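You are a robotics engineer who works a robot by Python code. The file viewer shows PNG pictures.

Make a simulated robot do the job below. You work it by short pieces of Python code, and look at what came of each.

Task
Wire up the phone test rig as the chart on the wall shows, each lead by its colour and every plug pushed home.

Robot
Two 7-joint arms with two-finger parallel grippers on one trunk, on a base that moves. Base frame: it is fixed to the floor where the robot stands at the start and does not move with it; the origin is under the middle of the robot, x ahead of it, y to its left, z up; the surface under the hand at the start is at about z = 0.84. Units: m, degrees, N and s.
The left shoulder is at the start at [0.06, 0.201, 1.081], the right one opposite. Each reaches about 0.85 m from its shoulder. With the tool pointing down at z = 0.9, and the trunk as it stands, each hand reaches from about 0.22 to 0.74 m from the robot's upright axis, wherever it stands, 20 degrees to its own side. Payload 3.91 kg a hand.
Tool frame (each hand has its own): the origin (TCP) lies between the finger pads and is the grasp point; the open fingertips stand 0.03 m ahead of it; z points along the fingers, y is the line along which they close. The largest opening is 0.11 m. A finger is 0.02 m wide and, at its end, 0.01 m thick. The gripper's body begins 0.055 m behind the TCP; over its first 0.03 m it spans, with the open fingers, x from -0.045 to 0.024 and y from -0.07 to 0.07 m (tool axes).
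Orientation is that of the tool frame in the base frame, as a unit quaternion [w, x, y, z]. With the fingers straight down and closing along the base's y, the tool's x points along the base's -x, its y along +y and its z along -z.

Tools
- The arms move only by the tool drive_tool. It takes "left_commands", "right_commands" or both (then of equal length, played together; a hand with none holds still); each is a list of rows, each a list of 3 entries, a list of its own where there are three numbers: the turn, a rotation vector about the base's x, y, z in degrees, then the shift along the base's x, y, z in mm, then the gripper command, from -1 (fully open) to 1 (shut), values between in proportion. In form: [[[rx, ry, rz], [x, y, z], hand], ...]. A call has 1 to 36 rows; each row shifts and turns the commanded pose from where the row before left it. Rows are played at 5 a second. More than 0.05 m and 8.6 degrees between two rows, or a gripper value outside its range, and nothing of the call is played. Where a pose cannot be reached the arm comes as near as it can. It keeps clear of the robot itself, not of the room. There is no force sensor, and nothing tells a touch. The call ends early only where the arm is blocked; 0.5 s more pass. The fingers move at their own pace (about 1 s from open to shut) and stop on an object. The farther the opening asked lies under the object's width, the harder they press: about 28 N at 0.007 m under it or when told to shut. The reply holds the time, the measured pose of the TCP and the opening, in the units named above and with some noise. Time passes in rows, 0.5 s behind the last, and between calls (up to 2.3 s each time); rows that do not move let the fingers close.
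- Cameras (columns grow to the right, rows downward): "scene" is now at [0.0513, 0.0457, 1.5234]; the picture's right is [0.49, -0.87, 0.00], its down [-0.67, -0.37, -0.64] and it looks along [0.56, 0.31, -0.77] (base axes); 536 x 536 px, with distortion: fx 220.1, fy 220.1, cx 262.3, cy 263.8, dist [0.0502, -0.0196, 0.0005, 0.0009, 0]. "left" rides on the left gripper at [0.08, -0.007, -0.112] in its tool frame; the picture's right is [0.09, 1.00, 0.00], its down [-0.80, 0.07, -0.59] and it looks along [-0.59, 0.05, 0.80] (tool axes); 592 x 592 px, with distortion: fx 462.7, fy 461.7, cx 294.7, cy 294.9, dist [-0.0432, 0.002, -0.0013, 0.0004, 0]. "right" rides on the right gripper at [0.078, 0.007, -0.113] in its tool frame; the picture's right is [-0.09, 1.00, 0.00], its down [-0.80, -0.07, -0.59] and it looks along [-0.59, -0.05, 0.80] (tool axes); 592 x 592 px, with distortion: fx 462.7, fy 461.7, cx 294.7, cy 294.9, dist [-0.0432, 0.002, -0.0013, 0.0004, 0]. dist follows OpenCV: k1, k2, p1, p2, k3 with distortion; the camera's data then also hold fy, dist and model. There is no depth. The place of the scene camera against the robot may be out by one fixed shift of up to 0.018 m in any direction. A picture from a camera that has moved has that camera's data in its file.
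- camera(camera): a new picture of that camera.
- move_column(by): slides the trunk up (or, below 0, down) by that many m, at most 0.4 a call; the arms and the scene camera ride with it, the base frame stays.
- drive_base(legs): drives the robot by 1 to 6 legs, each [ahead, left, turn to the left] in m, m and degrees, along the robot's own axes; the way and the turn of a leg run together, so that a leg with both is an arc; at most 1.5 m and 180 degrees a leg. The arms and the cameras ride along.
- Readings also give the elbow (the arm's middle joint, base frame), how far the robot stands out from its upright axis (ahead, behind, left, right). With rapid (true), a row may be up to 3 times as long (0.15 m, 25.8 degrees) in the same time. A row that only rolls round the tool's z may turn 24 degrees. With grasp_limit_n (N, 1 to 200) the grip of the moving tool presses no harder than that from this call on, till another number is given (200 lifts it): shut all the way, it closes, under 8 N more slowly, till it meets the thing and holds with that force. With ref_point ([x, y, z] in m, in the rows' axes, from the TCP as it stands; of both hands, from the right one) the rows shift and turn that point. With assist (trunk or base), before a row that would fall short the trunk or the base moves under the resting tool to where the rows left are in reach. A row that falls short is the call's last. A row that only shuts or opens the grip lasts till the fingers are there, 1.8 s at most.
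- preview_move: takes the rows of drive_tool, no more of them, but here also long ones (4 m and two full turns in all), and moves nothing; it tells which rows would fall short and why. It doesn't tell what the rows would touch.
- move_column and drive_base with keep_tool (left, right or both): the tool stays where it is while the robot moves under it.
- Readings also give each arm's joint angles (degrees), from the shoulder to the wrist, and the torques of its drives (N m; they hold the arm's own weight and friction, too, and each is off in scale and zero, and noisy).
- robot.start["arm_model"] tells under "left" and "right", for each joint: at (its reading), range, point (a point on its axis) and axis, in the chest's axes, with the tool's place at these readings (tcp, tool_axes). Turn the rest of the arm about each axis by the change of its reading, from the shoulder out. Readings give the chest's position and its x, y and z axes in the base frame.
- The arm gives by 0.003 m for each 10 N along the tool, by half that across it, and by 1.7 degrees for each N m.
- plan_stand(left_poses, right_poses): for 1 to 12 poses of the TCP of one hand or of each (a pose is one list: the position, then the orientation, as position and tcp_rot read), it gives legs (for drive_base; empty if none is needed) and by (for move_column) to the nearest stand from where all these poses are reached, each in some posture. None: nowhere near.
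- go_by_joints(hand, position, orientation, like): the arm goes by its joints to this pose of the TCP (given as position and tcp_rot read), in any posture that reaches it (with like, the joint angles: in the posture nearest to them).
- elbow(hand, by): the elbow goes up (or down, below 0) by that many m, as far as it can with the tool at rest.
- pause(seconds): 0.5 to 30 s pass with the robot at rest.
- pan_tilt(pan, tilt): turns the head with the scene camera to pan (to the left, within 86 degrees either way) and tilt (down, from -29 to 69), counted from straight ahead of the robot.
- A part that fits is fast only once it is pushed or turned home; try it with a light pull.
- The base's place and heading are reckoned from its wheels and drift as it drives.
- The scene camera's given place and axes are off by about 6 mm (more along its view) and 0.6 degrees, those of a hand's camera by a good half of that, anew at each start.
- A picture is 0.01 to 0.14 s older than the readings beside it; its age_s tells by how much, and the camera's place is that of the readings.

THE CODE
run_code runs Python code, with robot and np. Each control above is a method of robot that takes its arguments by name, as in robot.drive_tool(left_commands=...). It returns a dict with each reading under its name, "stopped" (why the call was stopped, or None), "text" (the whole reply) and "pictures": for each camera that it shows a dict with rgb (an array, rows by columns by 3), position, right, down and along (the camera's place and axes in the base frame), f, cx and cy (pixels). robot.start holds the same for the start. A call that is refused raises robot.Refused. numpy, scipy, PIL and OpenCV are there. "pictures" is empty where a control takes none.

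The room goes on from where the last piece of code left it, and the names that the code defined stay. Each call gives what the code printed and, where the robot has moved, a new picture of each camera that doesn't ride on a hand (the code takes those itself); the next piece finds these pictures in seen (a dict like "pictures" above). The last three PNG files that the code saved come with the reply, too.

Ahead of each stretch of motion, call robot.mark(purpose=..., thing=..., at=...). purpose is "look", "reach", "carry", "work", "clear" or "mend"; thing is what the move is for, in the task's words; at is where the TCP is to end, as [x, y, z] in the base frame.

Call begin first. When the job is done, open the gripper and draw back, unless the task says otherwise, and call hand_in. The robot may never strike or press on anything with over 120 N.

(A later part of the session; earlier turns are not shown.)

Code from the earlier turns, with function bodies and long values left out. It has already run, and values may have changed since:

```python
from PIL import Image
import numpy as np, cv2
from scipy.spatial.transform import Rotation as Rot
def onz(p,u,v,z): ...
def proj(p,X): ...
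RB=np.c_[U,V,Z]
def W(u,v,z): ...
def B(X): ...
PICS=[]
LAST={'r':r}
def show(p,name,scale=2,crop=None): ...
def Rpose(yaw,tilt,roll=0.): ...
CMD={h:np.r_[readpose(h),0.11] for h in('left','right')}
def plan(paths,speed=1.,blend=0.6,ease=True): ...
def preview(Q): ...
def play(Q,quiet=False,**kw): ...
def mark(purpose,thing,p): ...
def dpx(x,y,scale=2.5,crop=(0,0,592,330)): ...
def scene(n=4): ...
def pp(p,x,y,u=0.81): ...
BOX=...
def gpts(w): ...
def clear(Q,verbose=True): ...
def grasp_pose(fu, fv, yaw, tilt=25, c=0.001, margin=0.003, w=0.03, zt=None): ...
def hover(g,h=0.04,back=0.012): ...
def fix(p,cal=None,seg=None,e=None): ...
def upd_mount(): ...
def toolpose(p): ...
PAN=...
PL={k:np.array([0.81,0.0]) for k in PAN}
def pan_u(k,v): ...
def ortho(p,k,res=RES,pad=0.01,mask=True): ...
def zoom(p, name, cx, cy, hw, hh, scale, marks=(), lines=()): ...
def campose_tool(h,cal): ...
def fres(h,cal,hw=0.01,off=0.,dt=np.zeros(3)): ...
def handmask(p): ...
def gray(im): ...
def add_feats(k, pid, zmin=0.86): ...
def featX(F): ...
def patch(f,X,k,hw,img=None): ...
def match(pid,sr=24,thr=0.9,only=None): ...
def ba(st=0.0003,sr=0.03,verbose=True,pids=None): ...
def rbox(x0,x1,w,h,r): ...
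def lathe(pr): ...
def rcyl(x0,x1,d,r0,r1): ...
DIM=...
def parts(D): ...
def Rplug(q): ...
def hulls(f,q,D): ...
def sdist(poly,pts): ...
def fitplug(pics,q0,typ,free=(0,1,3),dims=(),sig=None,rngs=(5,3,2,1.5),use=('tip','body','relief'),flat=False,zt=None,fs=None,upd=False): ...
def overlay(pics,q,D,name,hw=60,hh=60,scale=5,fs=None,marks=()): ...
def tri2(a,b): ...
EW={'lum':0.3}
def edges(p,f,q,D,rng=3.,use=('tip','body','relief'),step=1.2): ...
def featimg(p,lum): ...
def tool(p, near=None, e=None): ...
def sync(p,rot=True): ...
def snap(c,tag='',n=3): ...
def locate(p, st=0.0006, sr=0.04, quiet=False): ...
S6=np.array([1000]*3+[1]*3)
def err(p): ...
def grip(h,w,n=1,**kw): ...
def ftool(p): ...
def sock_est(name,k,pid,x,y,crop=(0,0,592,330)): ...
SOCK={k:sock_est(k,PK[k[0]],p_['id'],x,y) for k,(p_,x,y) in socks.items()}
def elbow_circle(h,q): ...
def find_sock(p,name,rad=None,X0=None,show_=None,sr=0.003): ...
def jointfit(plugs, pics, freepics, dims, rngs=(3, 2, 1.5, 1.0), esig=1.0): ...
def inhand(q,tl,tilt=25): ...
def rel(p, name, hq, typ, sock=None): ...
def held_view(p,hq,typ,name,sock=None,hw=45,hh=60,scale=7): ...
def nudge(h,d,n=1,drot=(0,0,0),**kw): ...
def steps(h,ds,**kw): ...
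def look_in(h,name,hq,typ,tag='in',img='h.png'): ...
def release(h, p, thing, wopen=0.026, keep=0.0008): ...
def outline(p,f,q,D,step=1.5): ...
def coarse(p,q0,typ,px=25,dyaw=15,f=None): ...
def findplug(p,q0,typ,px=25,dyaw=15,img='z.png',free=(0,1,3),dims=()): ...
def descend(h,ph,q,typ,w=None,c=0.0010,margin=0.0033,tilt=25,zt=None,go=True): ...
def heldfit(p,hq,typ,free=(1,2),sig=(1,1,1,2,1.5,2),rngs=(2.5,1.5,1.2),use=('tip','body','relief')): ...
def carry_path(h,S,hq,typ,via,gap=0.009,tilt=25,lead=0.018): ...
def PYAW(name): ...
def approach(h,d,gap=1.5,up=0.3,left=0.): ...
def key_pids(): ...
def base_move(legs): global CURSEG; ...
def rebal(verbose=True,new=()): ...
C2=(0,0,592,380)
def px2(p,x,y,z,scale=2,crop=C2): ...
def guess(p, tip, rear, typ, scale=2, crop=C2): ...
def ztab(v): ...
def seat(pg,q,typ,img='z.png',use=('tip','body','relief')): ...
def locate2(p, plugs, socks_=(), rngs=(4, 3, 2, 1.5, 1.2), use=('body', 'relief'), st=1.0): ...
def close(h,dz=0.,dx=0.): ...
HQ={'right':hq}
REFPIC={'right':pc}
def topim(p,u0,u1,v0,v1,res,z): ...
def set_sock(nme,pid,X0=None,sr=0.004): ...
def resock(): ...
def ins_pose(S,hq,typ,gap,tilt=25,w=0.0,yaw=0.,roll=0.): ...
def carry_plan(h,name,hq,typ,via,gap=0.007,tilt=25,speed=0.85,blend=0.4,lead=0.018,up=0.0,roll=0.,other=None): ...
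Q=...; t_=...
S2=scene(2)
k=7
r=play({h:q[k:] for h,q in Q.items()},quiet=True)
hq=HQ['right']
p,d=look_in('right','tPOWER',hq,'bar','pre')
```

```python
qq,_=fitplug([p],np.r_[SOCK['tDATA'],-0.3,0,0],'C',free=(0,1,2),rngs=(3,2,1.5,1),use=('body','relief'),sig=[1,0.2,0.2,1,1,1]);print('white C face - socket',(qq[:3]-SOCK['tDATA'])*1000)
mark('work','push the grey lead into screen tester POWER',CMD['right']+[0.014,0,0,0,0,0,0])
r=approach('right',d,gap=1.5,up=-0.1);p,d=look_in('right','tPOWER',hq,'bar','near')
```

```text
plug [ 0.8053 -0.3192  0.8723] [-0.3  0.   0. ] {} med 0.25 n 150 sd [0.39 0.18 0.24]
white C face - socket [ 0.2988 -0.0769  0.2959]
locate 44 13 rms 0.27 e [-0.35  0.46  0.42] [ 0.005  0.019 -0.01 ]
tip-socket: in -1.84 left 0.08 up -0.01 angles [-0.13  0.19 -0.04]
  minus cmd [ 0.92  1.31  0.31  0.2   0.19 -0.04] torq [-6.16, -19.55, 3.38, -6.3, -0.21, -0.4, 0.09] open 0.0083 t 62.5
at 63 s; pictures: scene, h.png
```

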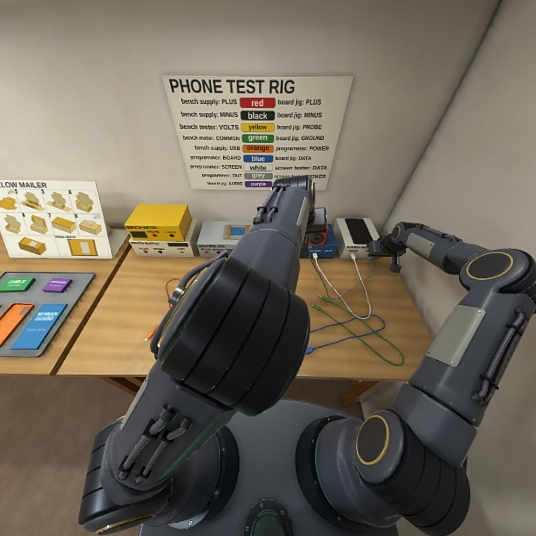

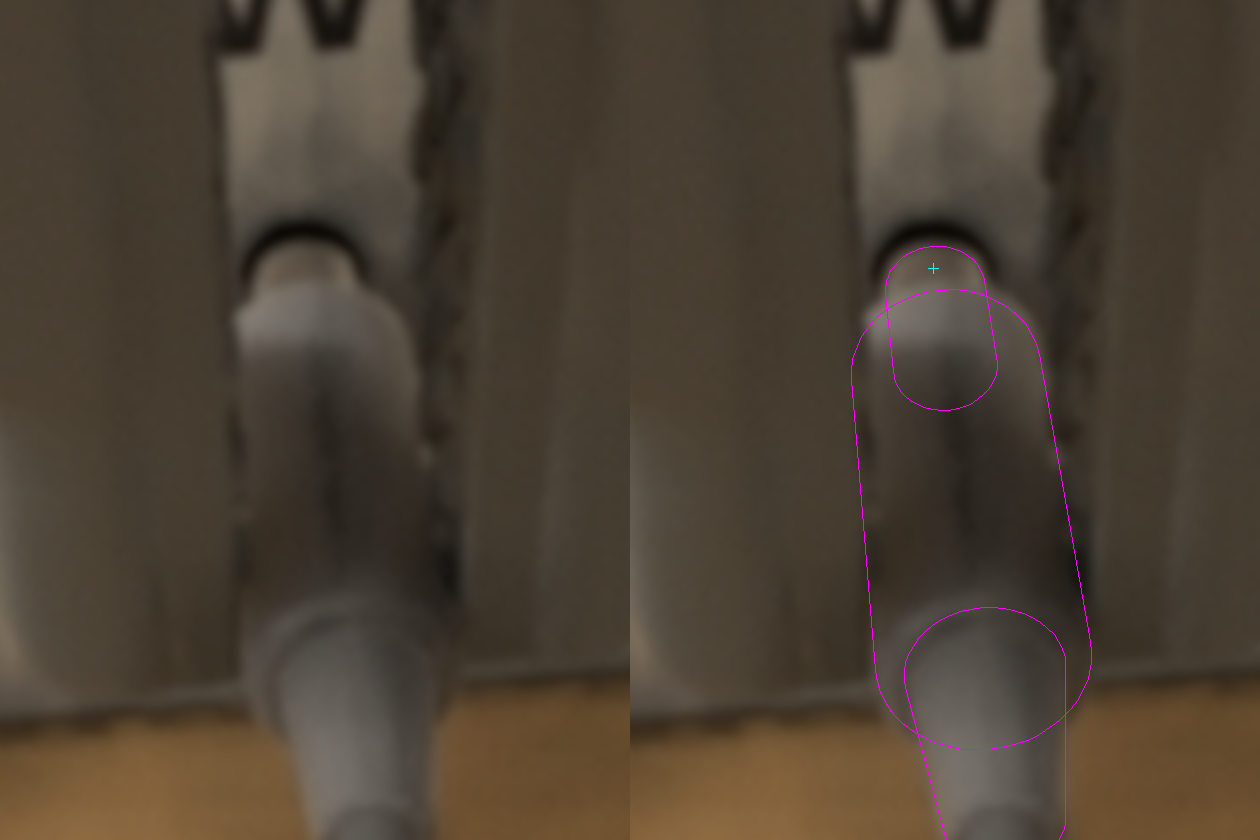

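```python
def push(h,mm,d=None,up=0.,left=0.,per=2.2):
    n=max(1,int(np.ceil(mm/per)));ds=[[mm/n,0,0.06*mm/n*0] for i in range(n)]
    if d is not None: ds=[[0.6,left-d[1],up-d[2]]]+[[(mm-0.6)/n,0,0] for i in range(n)]
    return steps(h,ds)
r=push('right',8.0);p,d=look_in('right','tPOWER',hq,'bar','in')
```

```text
locate 45 13 rms 0.26 e [ 0.8  -0.73  0.74] [-0.014  0.008 -0.012]
tip-socket: in 2.48 left 0.10 up -0.00 angles [-0.23 -0.69 -0.03]
  minus cmd [-2.32  1.38  0.82  0.11 -0.69 -0.03] torq [-8.98, -20.59, 4.66, -9.04, -0.02, -1.79, 0.14] open 0.0084 t 64.7
at 65 s; pictures: scene, h.png
```

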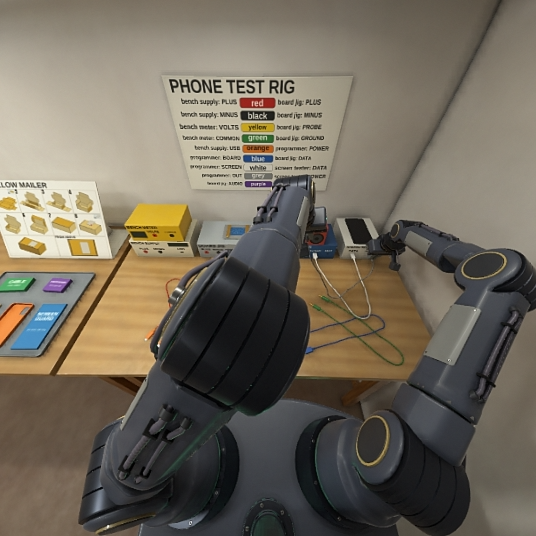

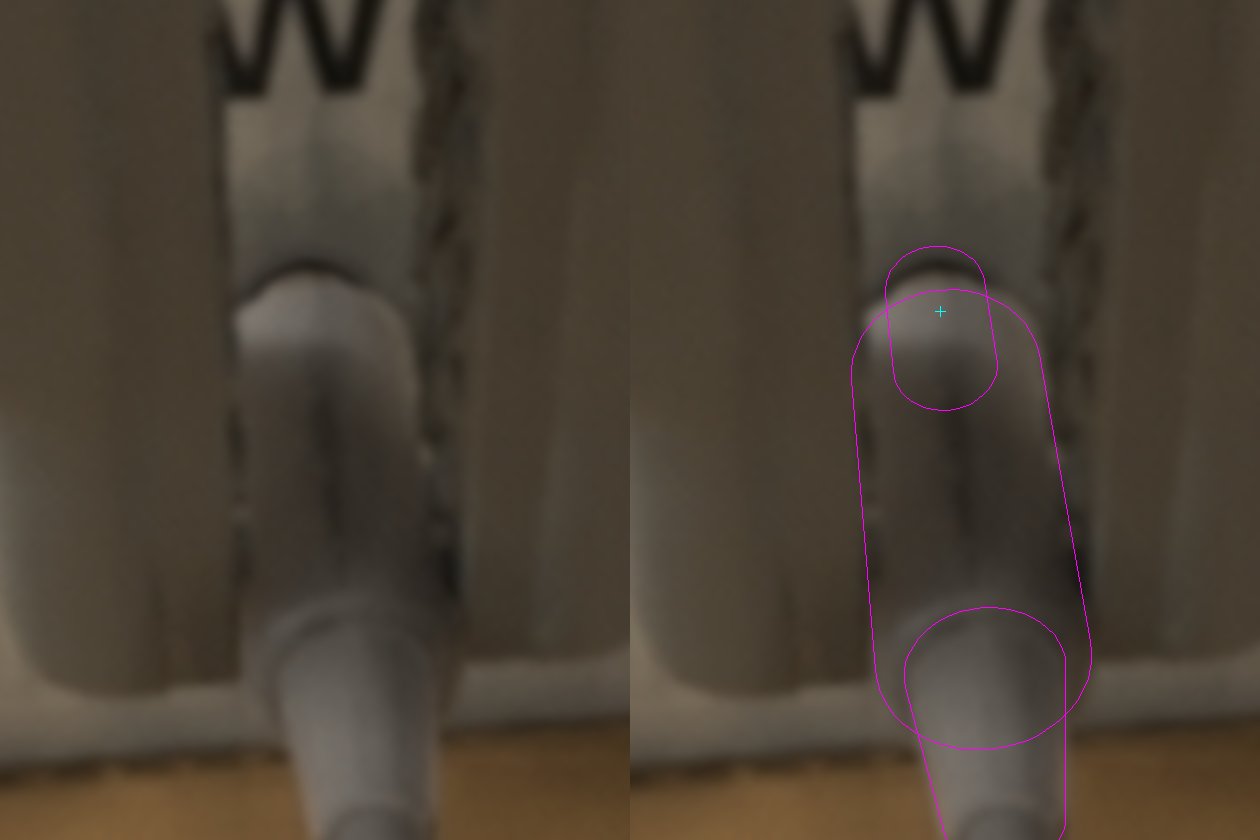

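```python
r=push('right',8.3);p,d=look_in('right','tPOWER',hq,'bar','in')
```

```text
locate 46 13 rms 0.28 e [-0.75 -0.6   0.02] [-0.021  0.012  0.001]
tip-socket: in 7.78 left 0.07 up 0.08 angles [-0.02 -1.1   0.21]
  minus cmd [-5.11  1.1   1.14  0.32 -1.1   0.21] torq [-9.34, -22.27, 5.96, -11.19, -0.06, -3.53, 0.1] open 0.0084 t 66.0
at 66 s; pictures: scene, h.png
```

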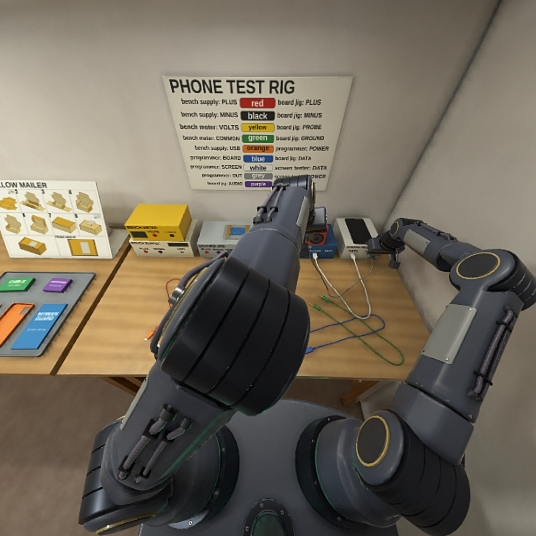

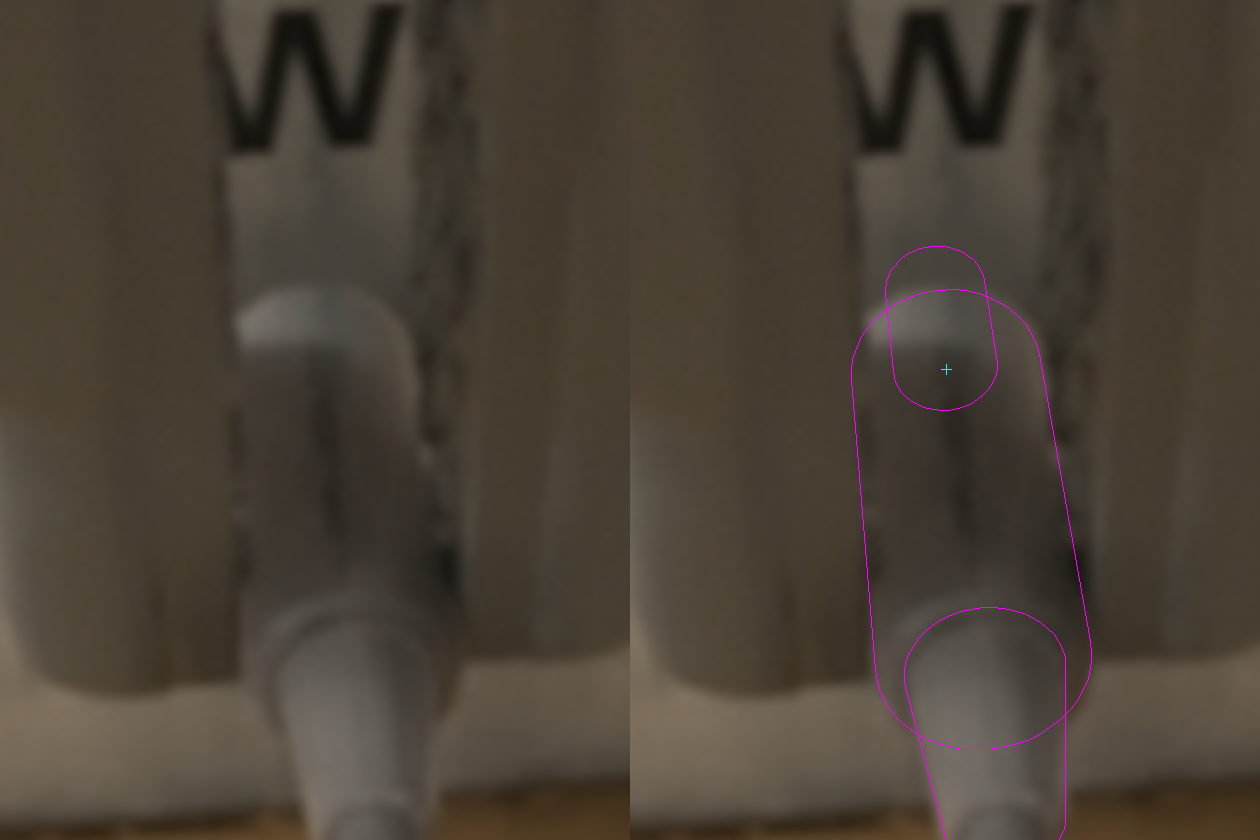

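```python
def free_off(h):
    for p_ in PICS[::-1]:
        if p_['cam']==h and p_['tag'] in('near','pre'): return (tool(p_)-p_['cmd'])[:3]
def release(h,p,thing,wopen):
    a=tool(p);q=CMD[h].copy();off=free_off(h);q[:3]=a[:3]-off+[-0.0003,0,0];q[2]=0.5*q[2]+0.5*CMD[h][2];q2=q.copy();q2[6]=wopen
    mark('clear',thing,q+[-0.03,0,0.06,0,0,0,0])
    r=play({h:np.array([q,q2])},quiet=True);CMD[h][:3]+=off;return r
def backoff(h,dist=0.034):
    q=CMD[h].copy();q[:3]-=Rpose(*q[3:6])[:,2]*dist;q[0]-=0.003;return q
release('right',p,'grey lead plug in screen tester POWER',0.022)
QR=plan({'right':[backoff('right'),[0.66,-0.38,1.02,25,25,0,0.026]]},speed=0.85);clear(QR['right'])
r=play(QR,quiet=True);print('elbow',B(r['right_elbow']),r['stands out'])
pa=snap('right','retreat');locate(pa,st=0.001);show(pa,'r.png',2,C2)
Q,t_=carry_plan('left','pOUT',HQ['left'],'bar',[[0.69,-0.17,0.99,-3,26,-35,0]],roll=-42);clear(Q['left']);preview(Q)
```

```text
clearance [(('finger', 'tes'), np.float64(12.6)), (('cam', 'wall'), np.float64(42.0)), (('wrist', 'wall'), np.float64(42.6)), (('finger', 'table'), np.float64(43.1))]
elbow [ 0.283  -0.3855  1.302 ] [0.583, 0.287, 0.29, 0.512]
locate 47 72 rms 0.10 e [ 0.86  2.06 -0.46] [-0.023 -0.01  -0.016]
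clearance [(('finger', 'pro'), np.float64(16.6)), (('body', 'spk'), np.float64(20.0)), (('body', 'pro'), np.float64(20.1)), (('finger', 'table'), np.float64(21.2))]
12 rows: every row is in reach
at 70 s; pictures: scene, r.png
```

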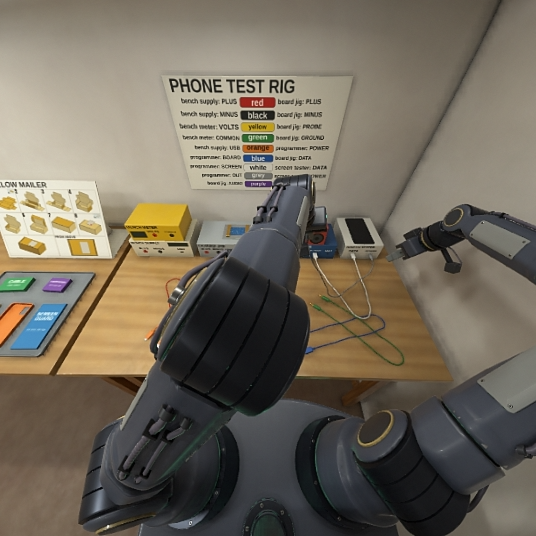

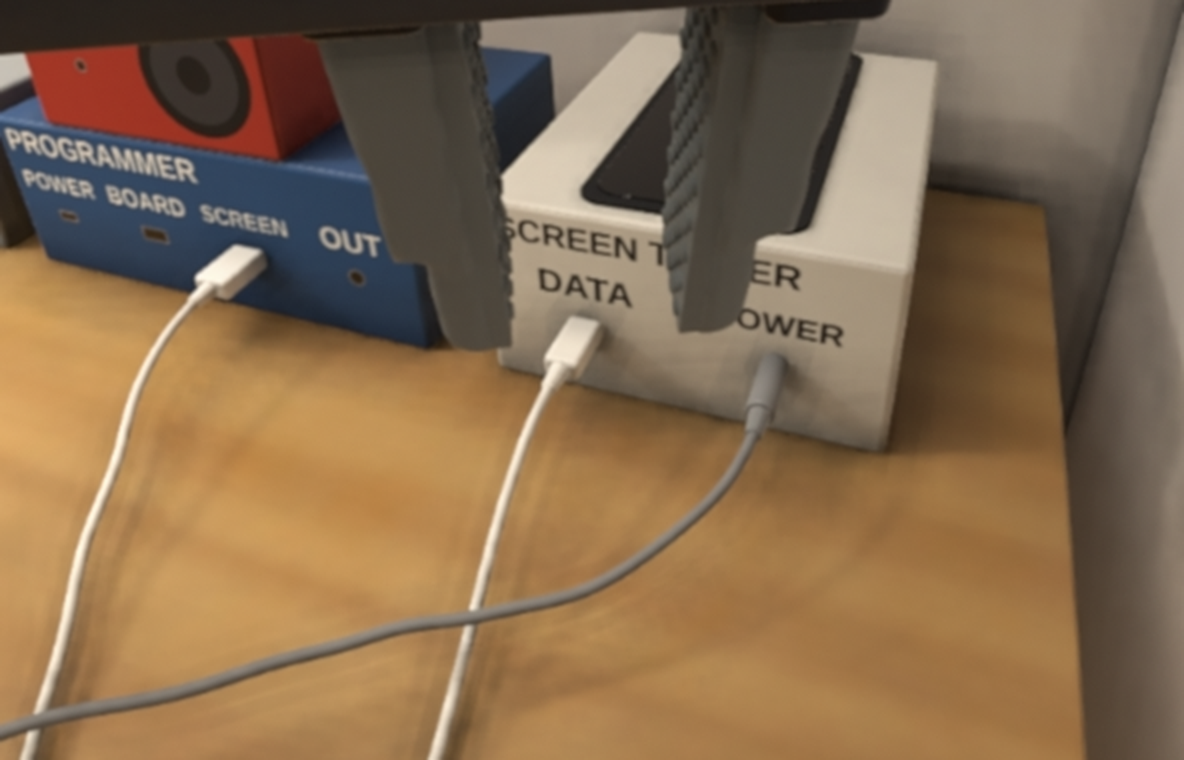

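```python
Q,t_=carry_plan('left','pOUT',HQ['left'],'bar',[[0.675,-0.20,1.08,-3,27,-32,0]],roll=-42,blend=0.8);clear(Q['left']);rr=preview(Q)
def cloud(q,parts=('finger','body','wrist','cam')):
    G=gpts(q[6]);return np.vstack([G[k] for k in parts])@Rpose(*q[3:6]).T+q[:3]
from scipy.spatial import cKDTree
def hand_gap(Qa,qb): 
    T=cKDTree(cloud(qb));return min(T.query(cloud(q))[0].min() for q in Qa)
print('hand gap',hand_gap(Q['left'],CMD['right']))
wp_=np.array([[SOCK['pSCREEN'][0]-x,SOCK['pSCREEN'][1]+y,0.872+z] for x in np.arange(0,0.04,0.003) for y in(-0.008,0,0.008) for z in(-0.0045,0.0045)])
fin=ins_pose(SOCK['pOUT'],HQ['left'],'bar',-0.0076,roll=-42,w=0.02);print('to white plug',cKDTree(wp_).query(cloud(fin))[0].min())
if 'every row' in rr['text']:
    mark('carry','grey lead plug to programmer OUT',t_)
    r=play(Q,quiet=True);hq=HQ['left'];p,d=look_in('left','pOUT',hq,'bar','pre');h2=heldfit(p,hq,'bar',free=(1,2,3,4));show(p,'l.png',2,C2);print(r['left_joint angles'])
```

```text
clearance [(('finger', 'pro'), np.float64(16.6)), (('body', 'spk'), np.float64(20.0)), (('body', 'pro'), np.float64(20.1)), (('finger', 'table'), np.float64(21.2))]
13 rows: every row is in reach
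hand gap 0.07678680891400784
to white plug 0.0015016429578273186
locate 48 28 rms 0.14 e [-0.22  2.47  1.03] [ 0.114  0.008 -0.007]
tip-socket: in -5.97 left 2.00 up 0.89 angles [ -0.6    0.24 -42.08]
  minus cmd [ 0.98  2.01  0.77 -0.21  0.24 -0.08] torq [-6.89, -22.15, -1.28, -6.04, 0.46, -0.32, 0.18] open 0.0084 t 73.0
plug [ 0.0238  0.0002 -0.0254] [0.35 4.08 0.  ] {} med 0.16 n 121 sd [0.07 0.08 0.26 1.  ]
[-39.2, 89.1, -33.5, 40.0, 67.3, 31.0, -1.3]
at 73 s; pictures: scene, h.png, l.png
```

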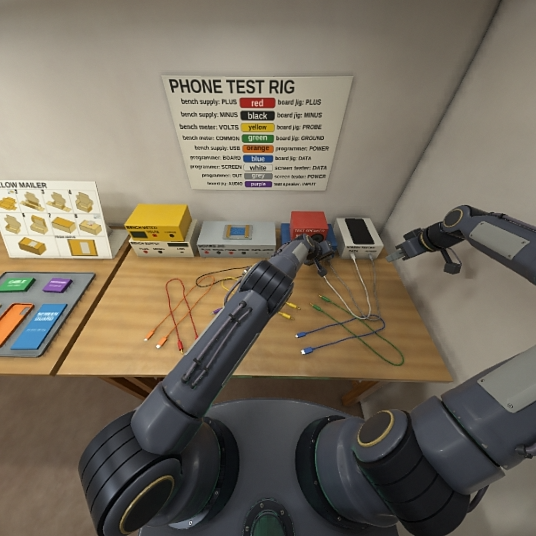

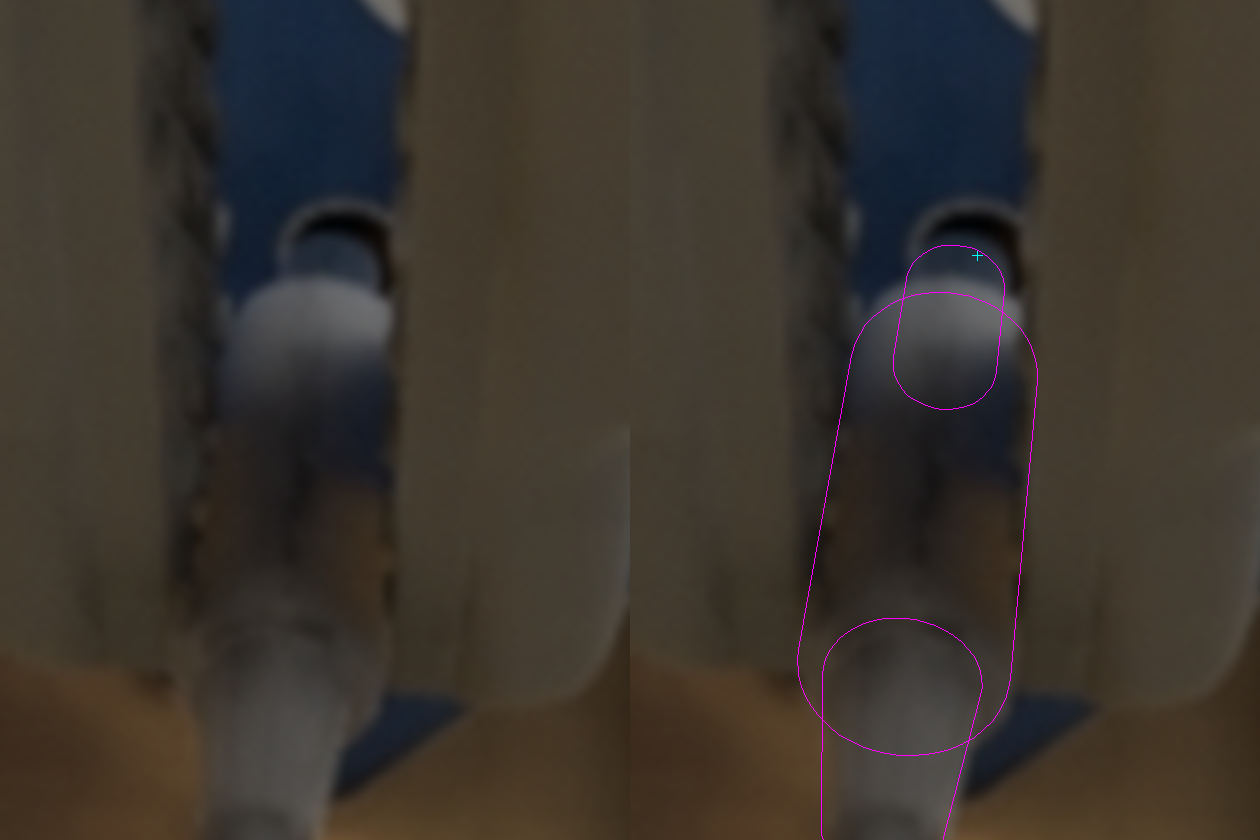

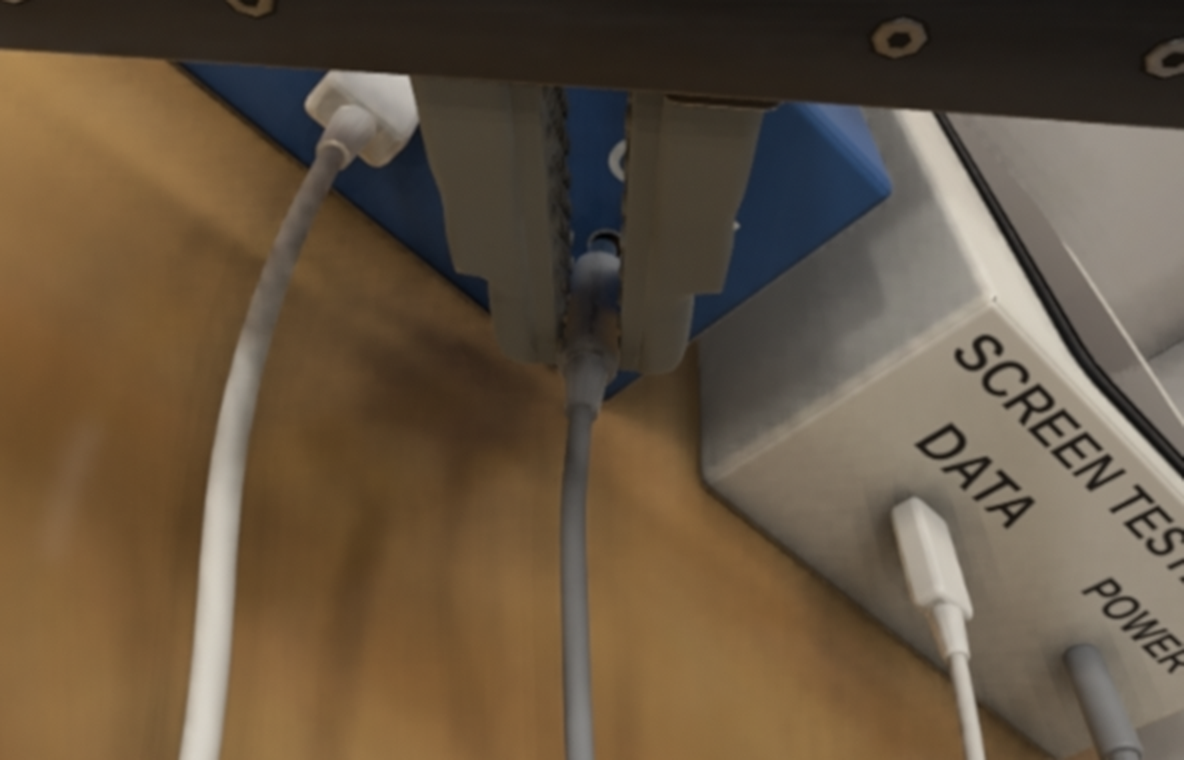

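```python
pa=snap('right','side');pa['dup']=True;pa['e']=PICS[47]['e'].copy()
def world_plug(p,hq):
    tl=tool(p);M=Rpose(*tl[3:6])@Rpose(0,p.get('tilt',25),0).T;a=Rot.from_matrix(M@Rplug(hq)).as_euler('ZYX',degrees=True);return np.r_[tl[:3]+M@hq[:3],a[0],-a[1],a[2]]
qw=world_plug(p,h2);print(qw);rel(p,'pOUT',h2,'bar')
im1=overlay([pa],qw,DIM['bar'],None,30,24,12,marks=[W(*SOCK['pOUT'])]);c=proj(fix(pa),W(*qw[:3])+RB@Rplug(qw)@np.array([-0.010,0,0]))[0]
Image.fromarray(np.hstack([np.array(zoom(pa,None,c[0],c[1],30,24,12)[1]),im1])).save('z.png');held_view(p,h2,'bar','h.png','pOUT')
```

```text
[  0.792   -0.216    0.8738   2.558    2.9716 -42.1551]
tip-socket: in -5.98 left 3.24 up 2.17 angles [ -0.6    0.24 -42.08]
at 73 s; pictures: z.png, h.png
```

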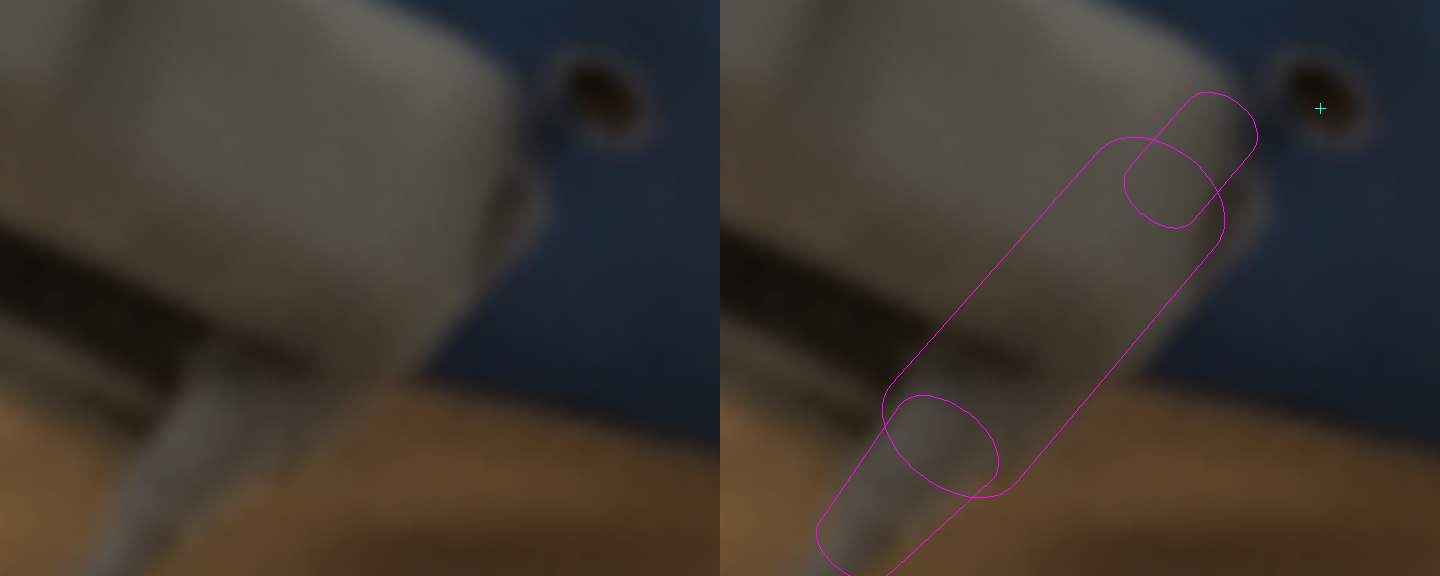

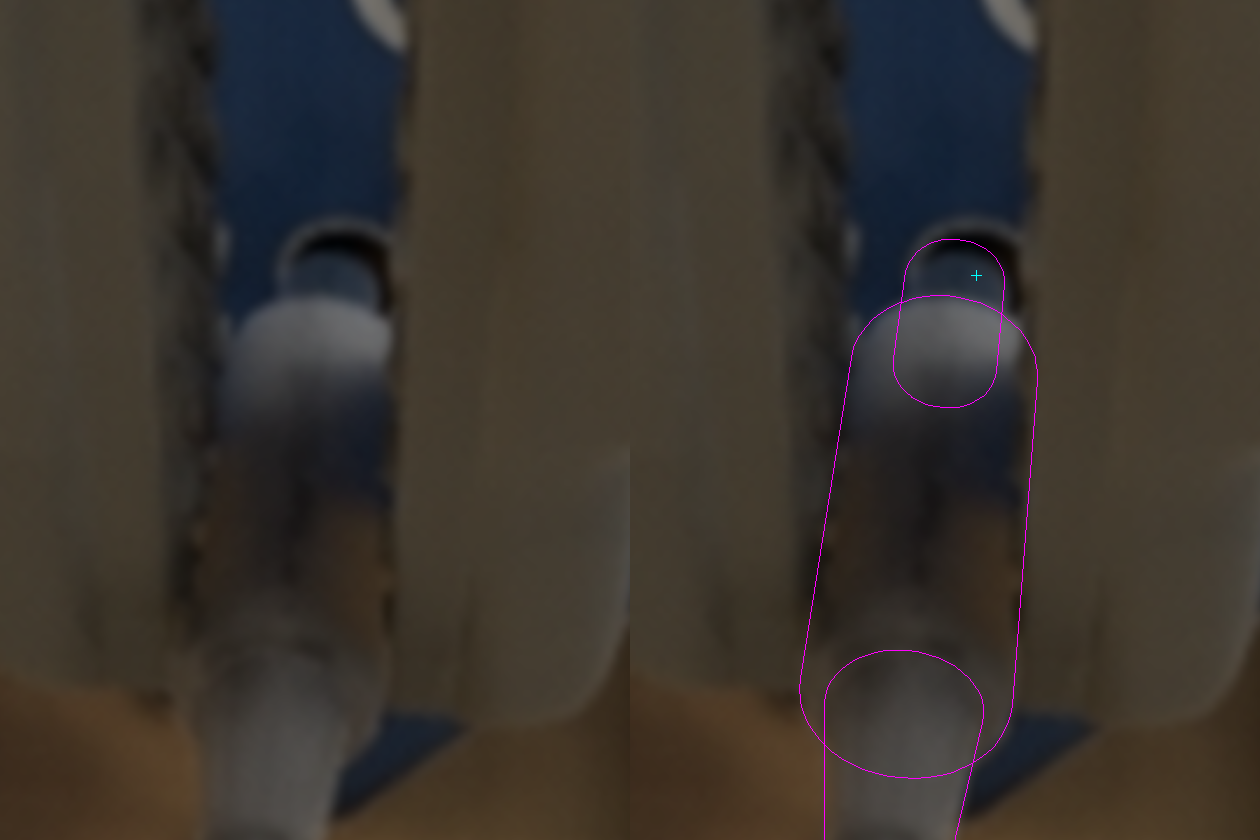

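```python
locate(pa,st=0.001);print(find_sock(pa,'pOUT'),SOCK['pOUT'])
fl=fix(p);rayd=B(W(*qw[:3])-fl['position']);rayd/=np.linalg.norm(rayd);print(rayd)
ims=[]
for lam in(0.0015,0.003):
    q_=qw.copy();q_[:3]+=rayd*lam;ims.append(overlay([pa],q_,DIM['bar'],None,30,28,12,marks=[W(*SOCK['pOUT'])]))
Image.fromarray(np.hstack(ims)).save('z.png')
g_=dict(p);g_['rgb']=np.clip((p['rgb']/255.)**0.7*400,0,255).astype(np.uint8);c=proj(fl,W(*qw[:3]))[0]
g0=dict(REFPIC['left']);g0['rgb']=np.clip((g0['rgb']/255.)**0.7*300,0,255).astype(np.uint8)
Image.fromarray(np.hstack([np.array(zoom(x,None,c[0],c[1]-22,40,60,8)[1]) for x in(g0,g_)])).save('h.png')
```

```text
locate 49 23 rms 0.14 e [-0.63  1.15  0.21] [-0.083  0.013  0.011]
(array([ 0.8056, -0.2187,  0.8721]), 0.848) [ 0.8056 -0.2189  0.872 ]
[ 0.819  -0.3589 -0.4476]
at 73 s; pictures: z.png, h.png
```

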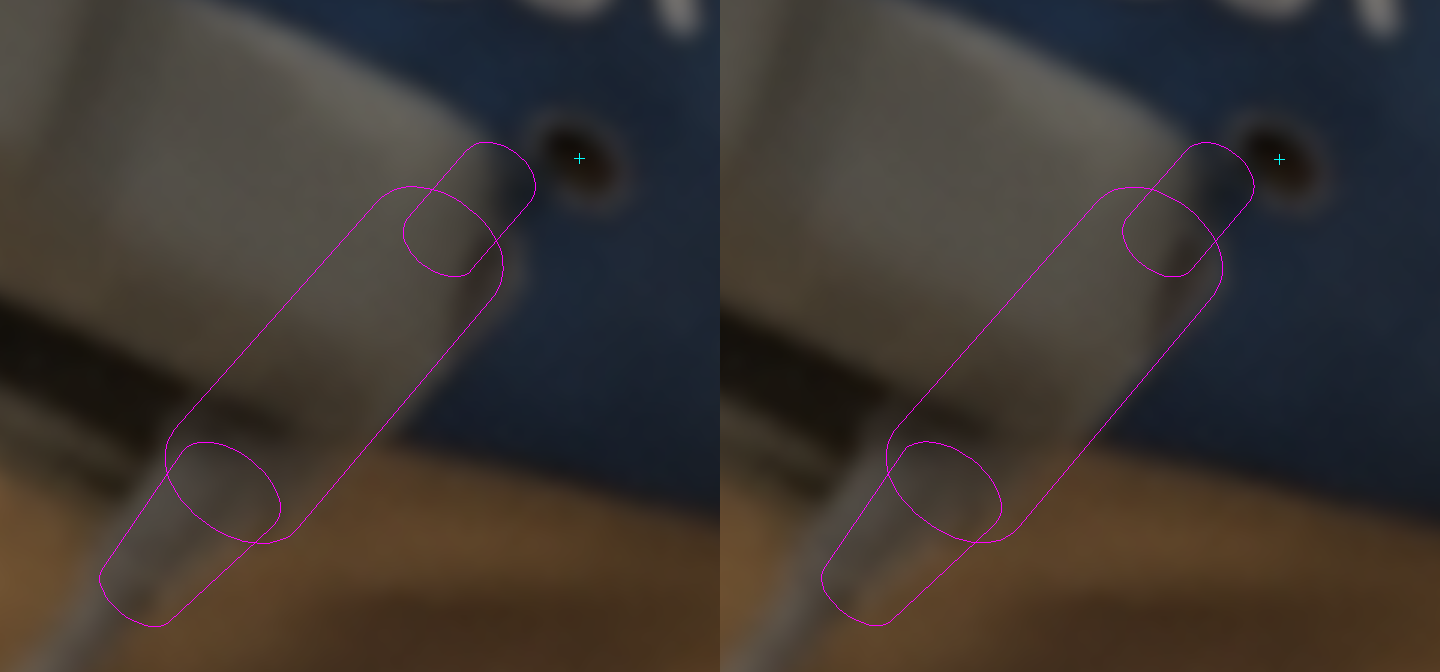

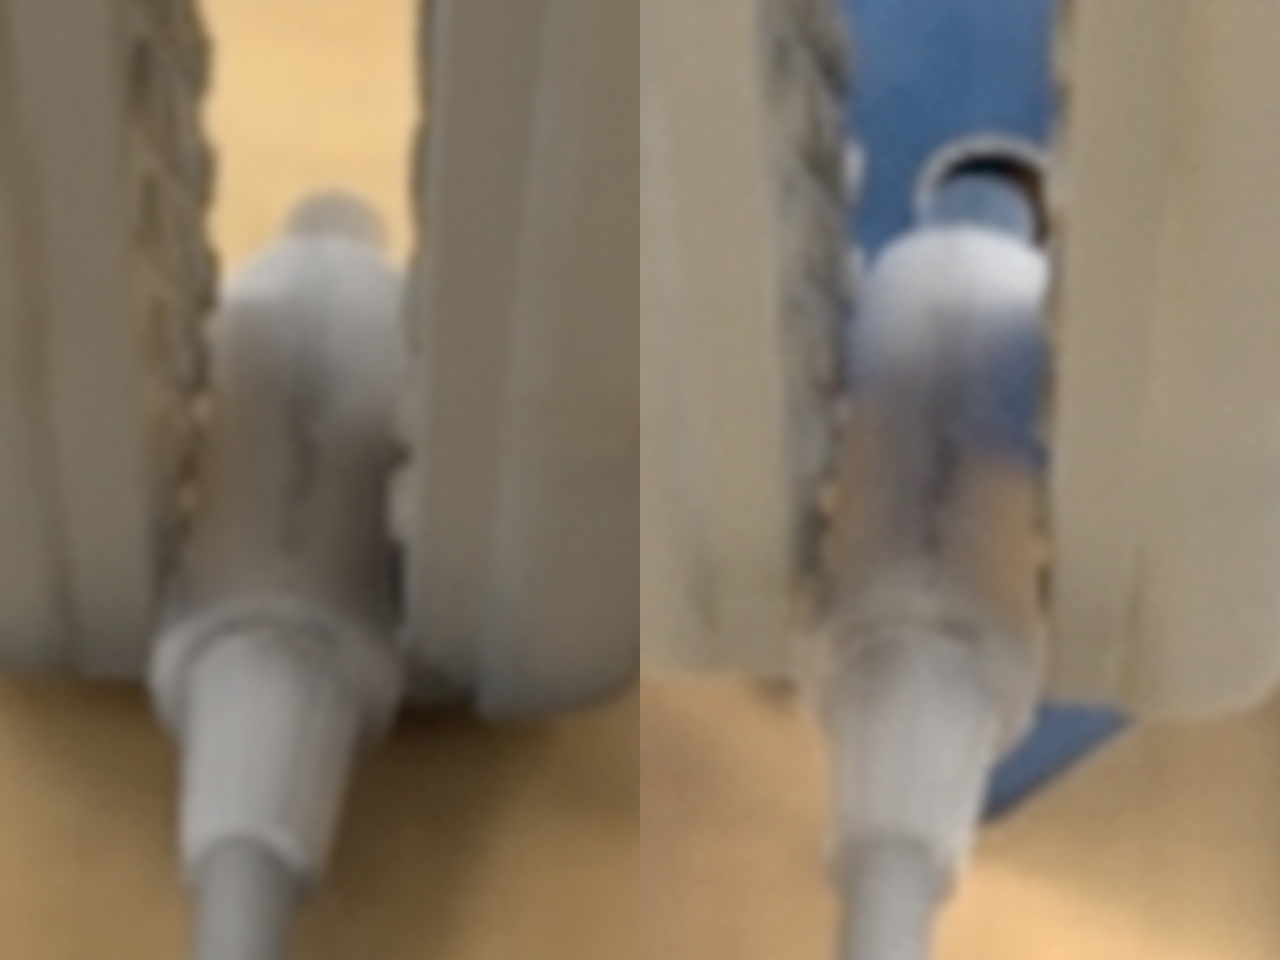

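```python
ims=[]
for lam in(0.001,0.002):
    h3=np.array([0.0238+0.9*lam,0.0001,-0.0264-0.44*lam,0,0.6,0]);rel(p,'pOUT',h3,'bar');g_=dict(pa);g_['rgb']=np.clip((pa['rgb']/255.)**0.7*400,0,255).astype(np.uint8)
    ims.append(overlay([g_],world_plug(p,h3),DIM['bar'],None,30,28,12,marks=[W(*SOCK['pOUT'])]))
Image.fromarray(np.hstack(ims)).save('z.png')
```

```text
tip-socket: in -5.07 left 1.91 up 0.87 angles [ -0.6    0.24 -42.08]
tip-socket: in -4.17 left 1.61 up 0.55 angles [ -0.6    0.24 -42.08]
at 73 s; pictures: z.png
```

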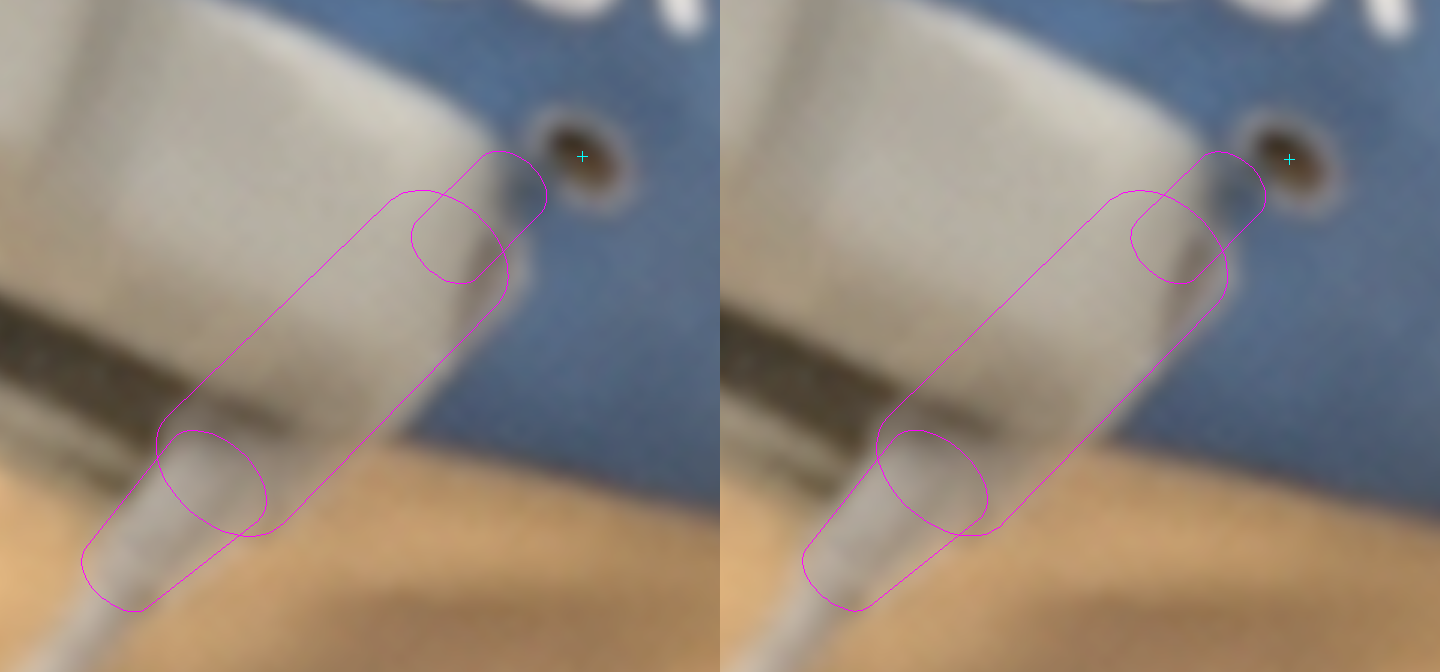

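```python
hq=HQ['left']=np.array([0.0253,0.0001,-0.0271,0,0.6,0]);d=rel(p,'pOUT',hq,'bar')
def bright(p,g=330):
    q=dict(p);q['rgb']=np.clip((p['rgb']/255.)**0.7*g,0,255).astype(np.uint8);return q
def look_in(h,name,hq,typ,tag='in',img='h.png'):
    p=snap(h,tag);p['tilt']=TILT.get(h,25);locate(p,st=0.001);d=rel(p,name,hq,typ);print('  minus cmd',np.round((tool(p)-p['cmd'])*S6,2),'torq',p['rd'][h+'_joint torques'],'open',p['rd'][h+'_opening'],'t',p['rd']['t'])
    if img:
        c=proj(fix(p),W(*SOCK[name]))[0].astype(int);m=np.percentile(p['rgb'][max(c[1]-70,0):c[1]+20,c[0]-30:c[0]+30].max(2),98)
        held_view(bright(p,245/(max(m,60)/255.)**0.7),hq,typ,img,name)
    return p,d
TILT={}
mark('work','push the grey lead into programmer OUT',CMD['left']+[0.012,0,0,0,0,0,0])
r=approach('left',d,gap=1.5,up=0);p,d=look_in('left','pOUT',hq,'bar','near')
```

```text
tip-socket: in -4.47 left 1.73 up 0.68 angles [ -0.6    0.24 -42.08]
locate 50 28 rms 0.15 e [0.01 2.02 0.21] [0.083 0.003 0.011]
tip-socket: in -2.06 left 0.20 up -0.01 angles [ -0.62   0.18 -42.05]
  minus cmd [ 0.46  2.24  0.79 -0.23  0.18 -0.05] torq [-6.3, -22.3, -1.43, -6.29, 0.44, -0.31, 0.21] open 0.0084 t 73.9
at 74 s; pictures: scene, h.png
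```

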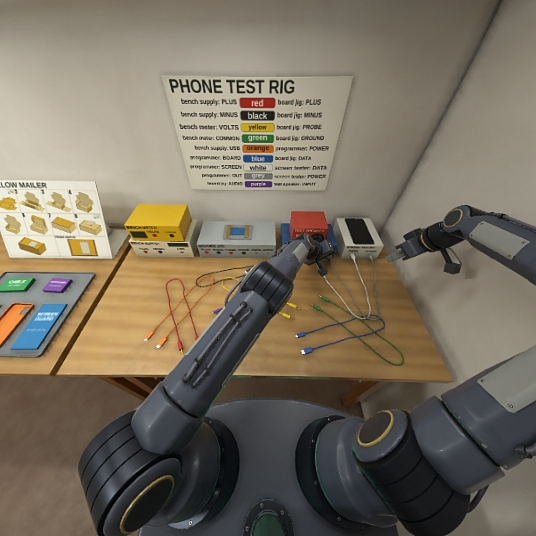

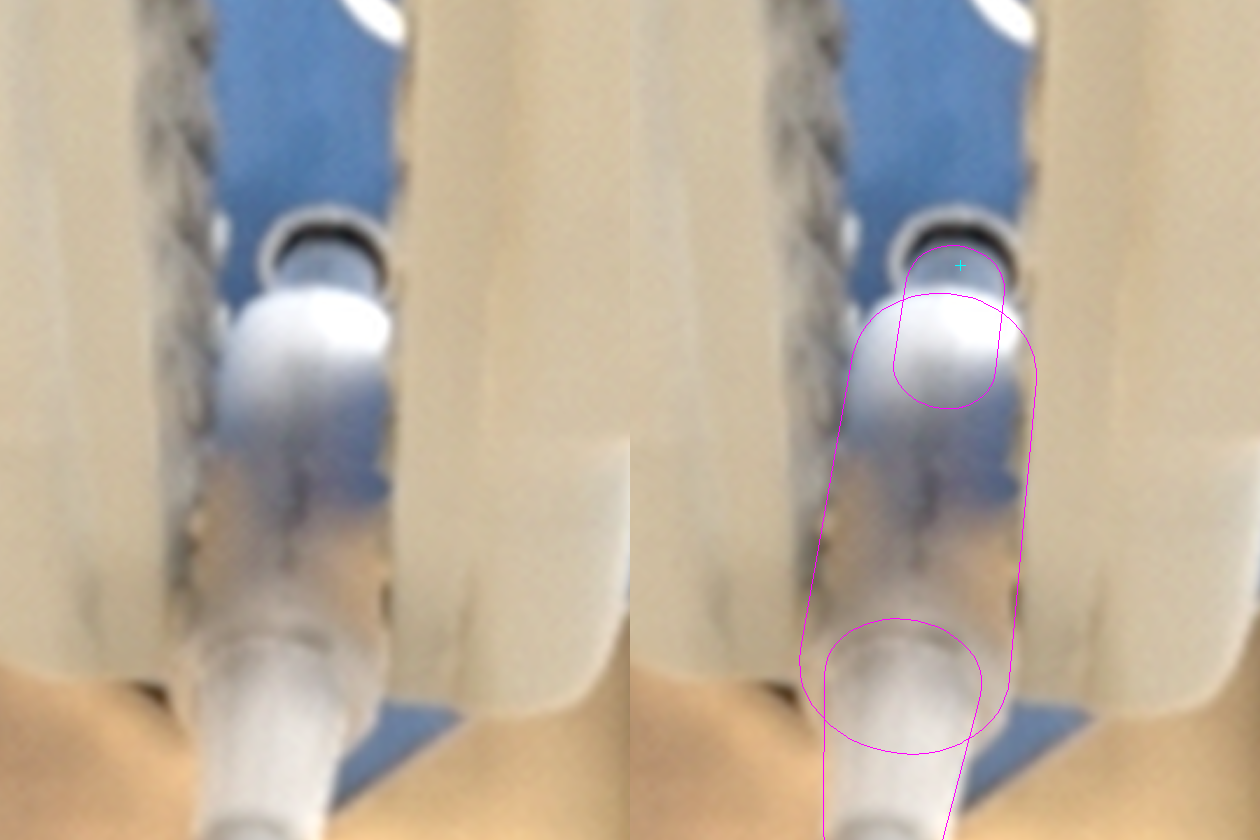

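```python
r=push('left',8.2,d);p,d=look_in('left','pOUT',hq,'bar','in')
if d[0]>1.8:
    r=push('left',7.7-d[0]+3.0);p,d=look_in('left','pOUT',hq,'bar','in')
```

```text
locate 51 24 rms 0.16 e [-1.29  1.6  -1.33] [0.095 0.014 0.009]
tip-socket: in 3.21 left -0.88 up -0.80 angles [ -0.53  -0.4  -41.94]
  minus cmd [-2.23  1.5   0.27 -0.15 -0.4   0.06] torq [-3.72, -25.01, -2.46, -7.71, 0.62, -2.05, 0.11] open 0.0084 t 75.1
locate 52 24 rms 0.17 e [-0.78  2.16 -0.68] [0.065 0.016 0.028]
tip-socket: in 8.11 left -1.02 up -0.91 angles [ -0.33  -1.16 -41.81]
  minus cmd [-4.52  1.47  0.53  0.05 -1.16  0.19] torq [-2.68, -27.8, -3.15, -8.16, 0.59, -3.79, 0.12] open 0.0084 t 76.4
at 76 s; pictures: scene, h.png
```

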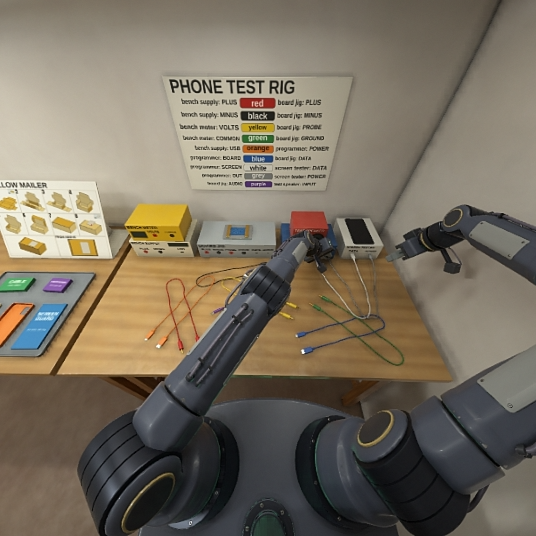

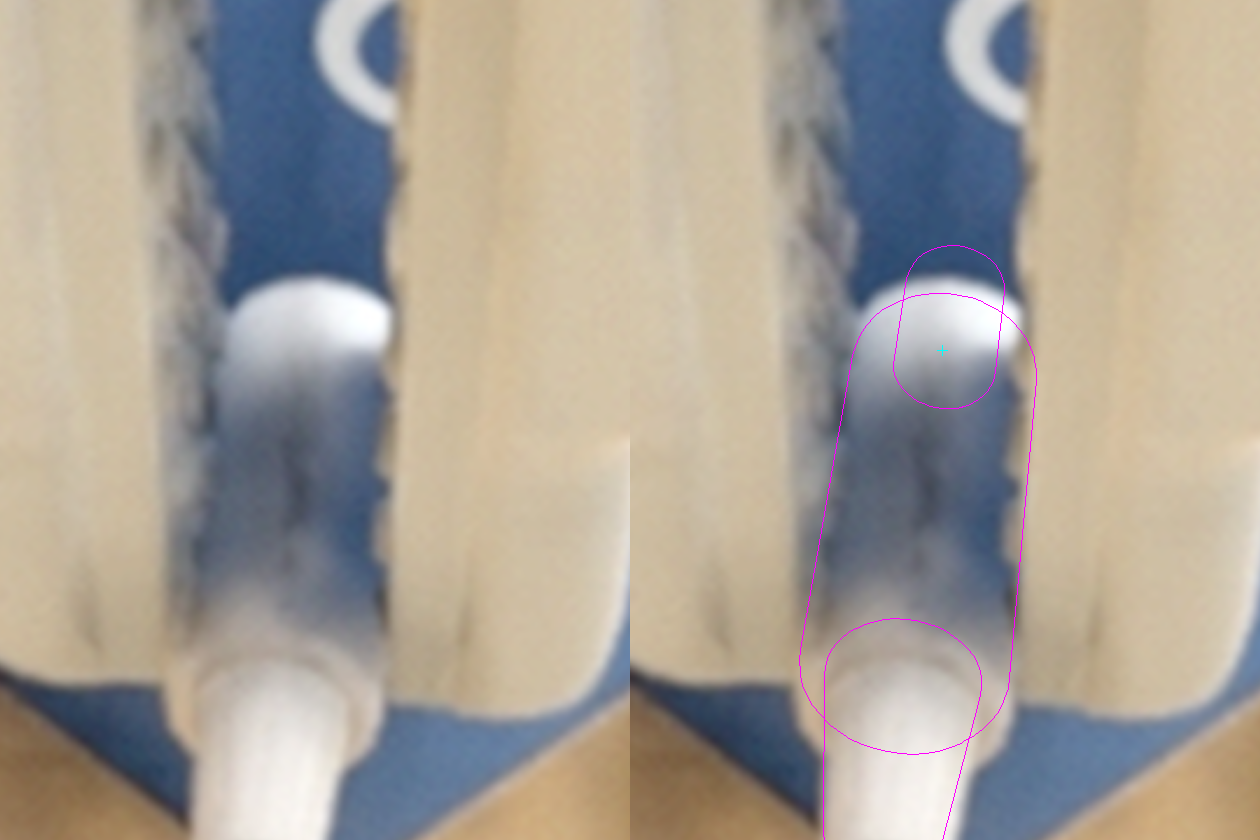

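```python
pa=snap('right','side');pa['dup']=True;locate(pa,st=0.001)
qs=np.r_[SOCK['pOUT'],-0.4,0,0]
def pair(p,q,typ,name,hw=30,hh=28,sc=12,g=400):
    g_=bright(p,g);c=proj(fix(p),W(*q[:3])+RB@Rplug(q)@np.array([-0.010,0,0]))[0]
    Image.fromarray(np.hstack([np.array(zoom(g_,None,c[0],c[1],hw,hh,sc)[1]),overlay([g_],q,DIM[typ],None,hw,hh,sc)])).save(name)
pair(pa,qs,'bar','z.png');pair(p,qs,'bar','h.png',42,62,7)
```

```text
locate 53 20 rms 0.12 e [-0.41  1.53  0.64] [-0.025  0.009  0.034]
at 76 s; pictures: z.png, h.png
```

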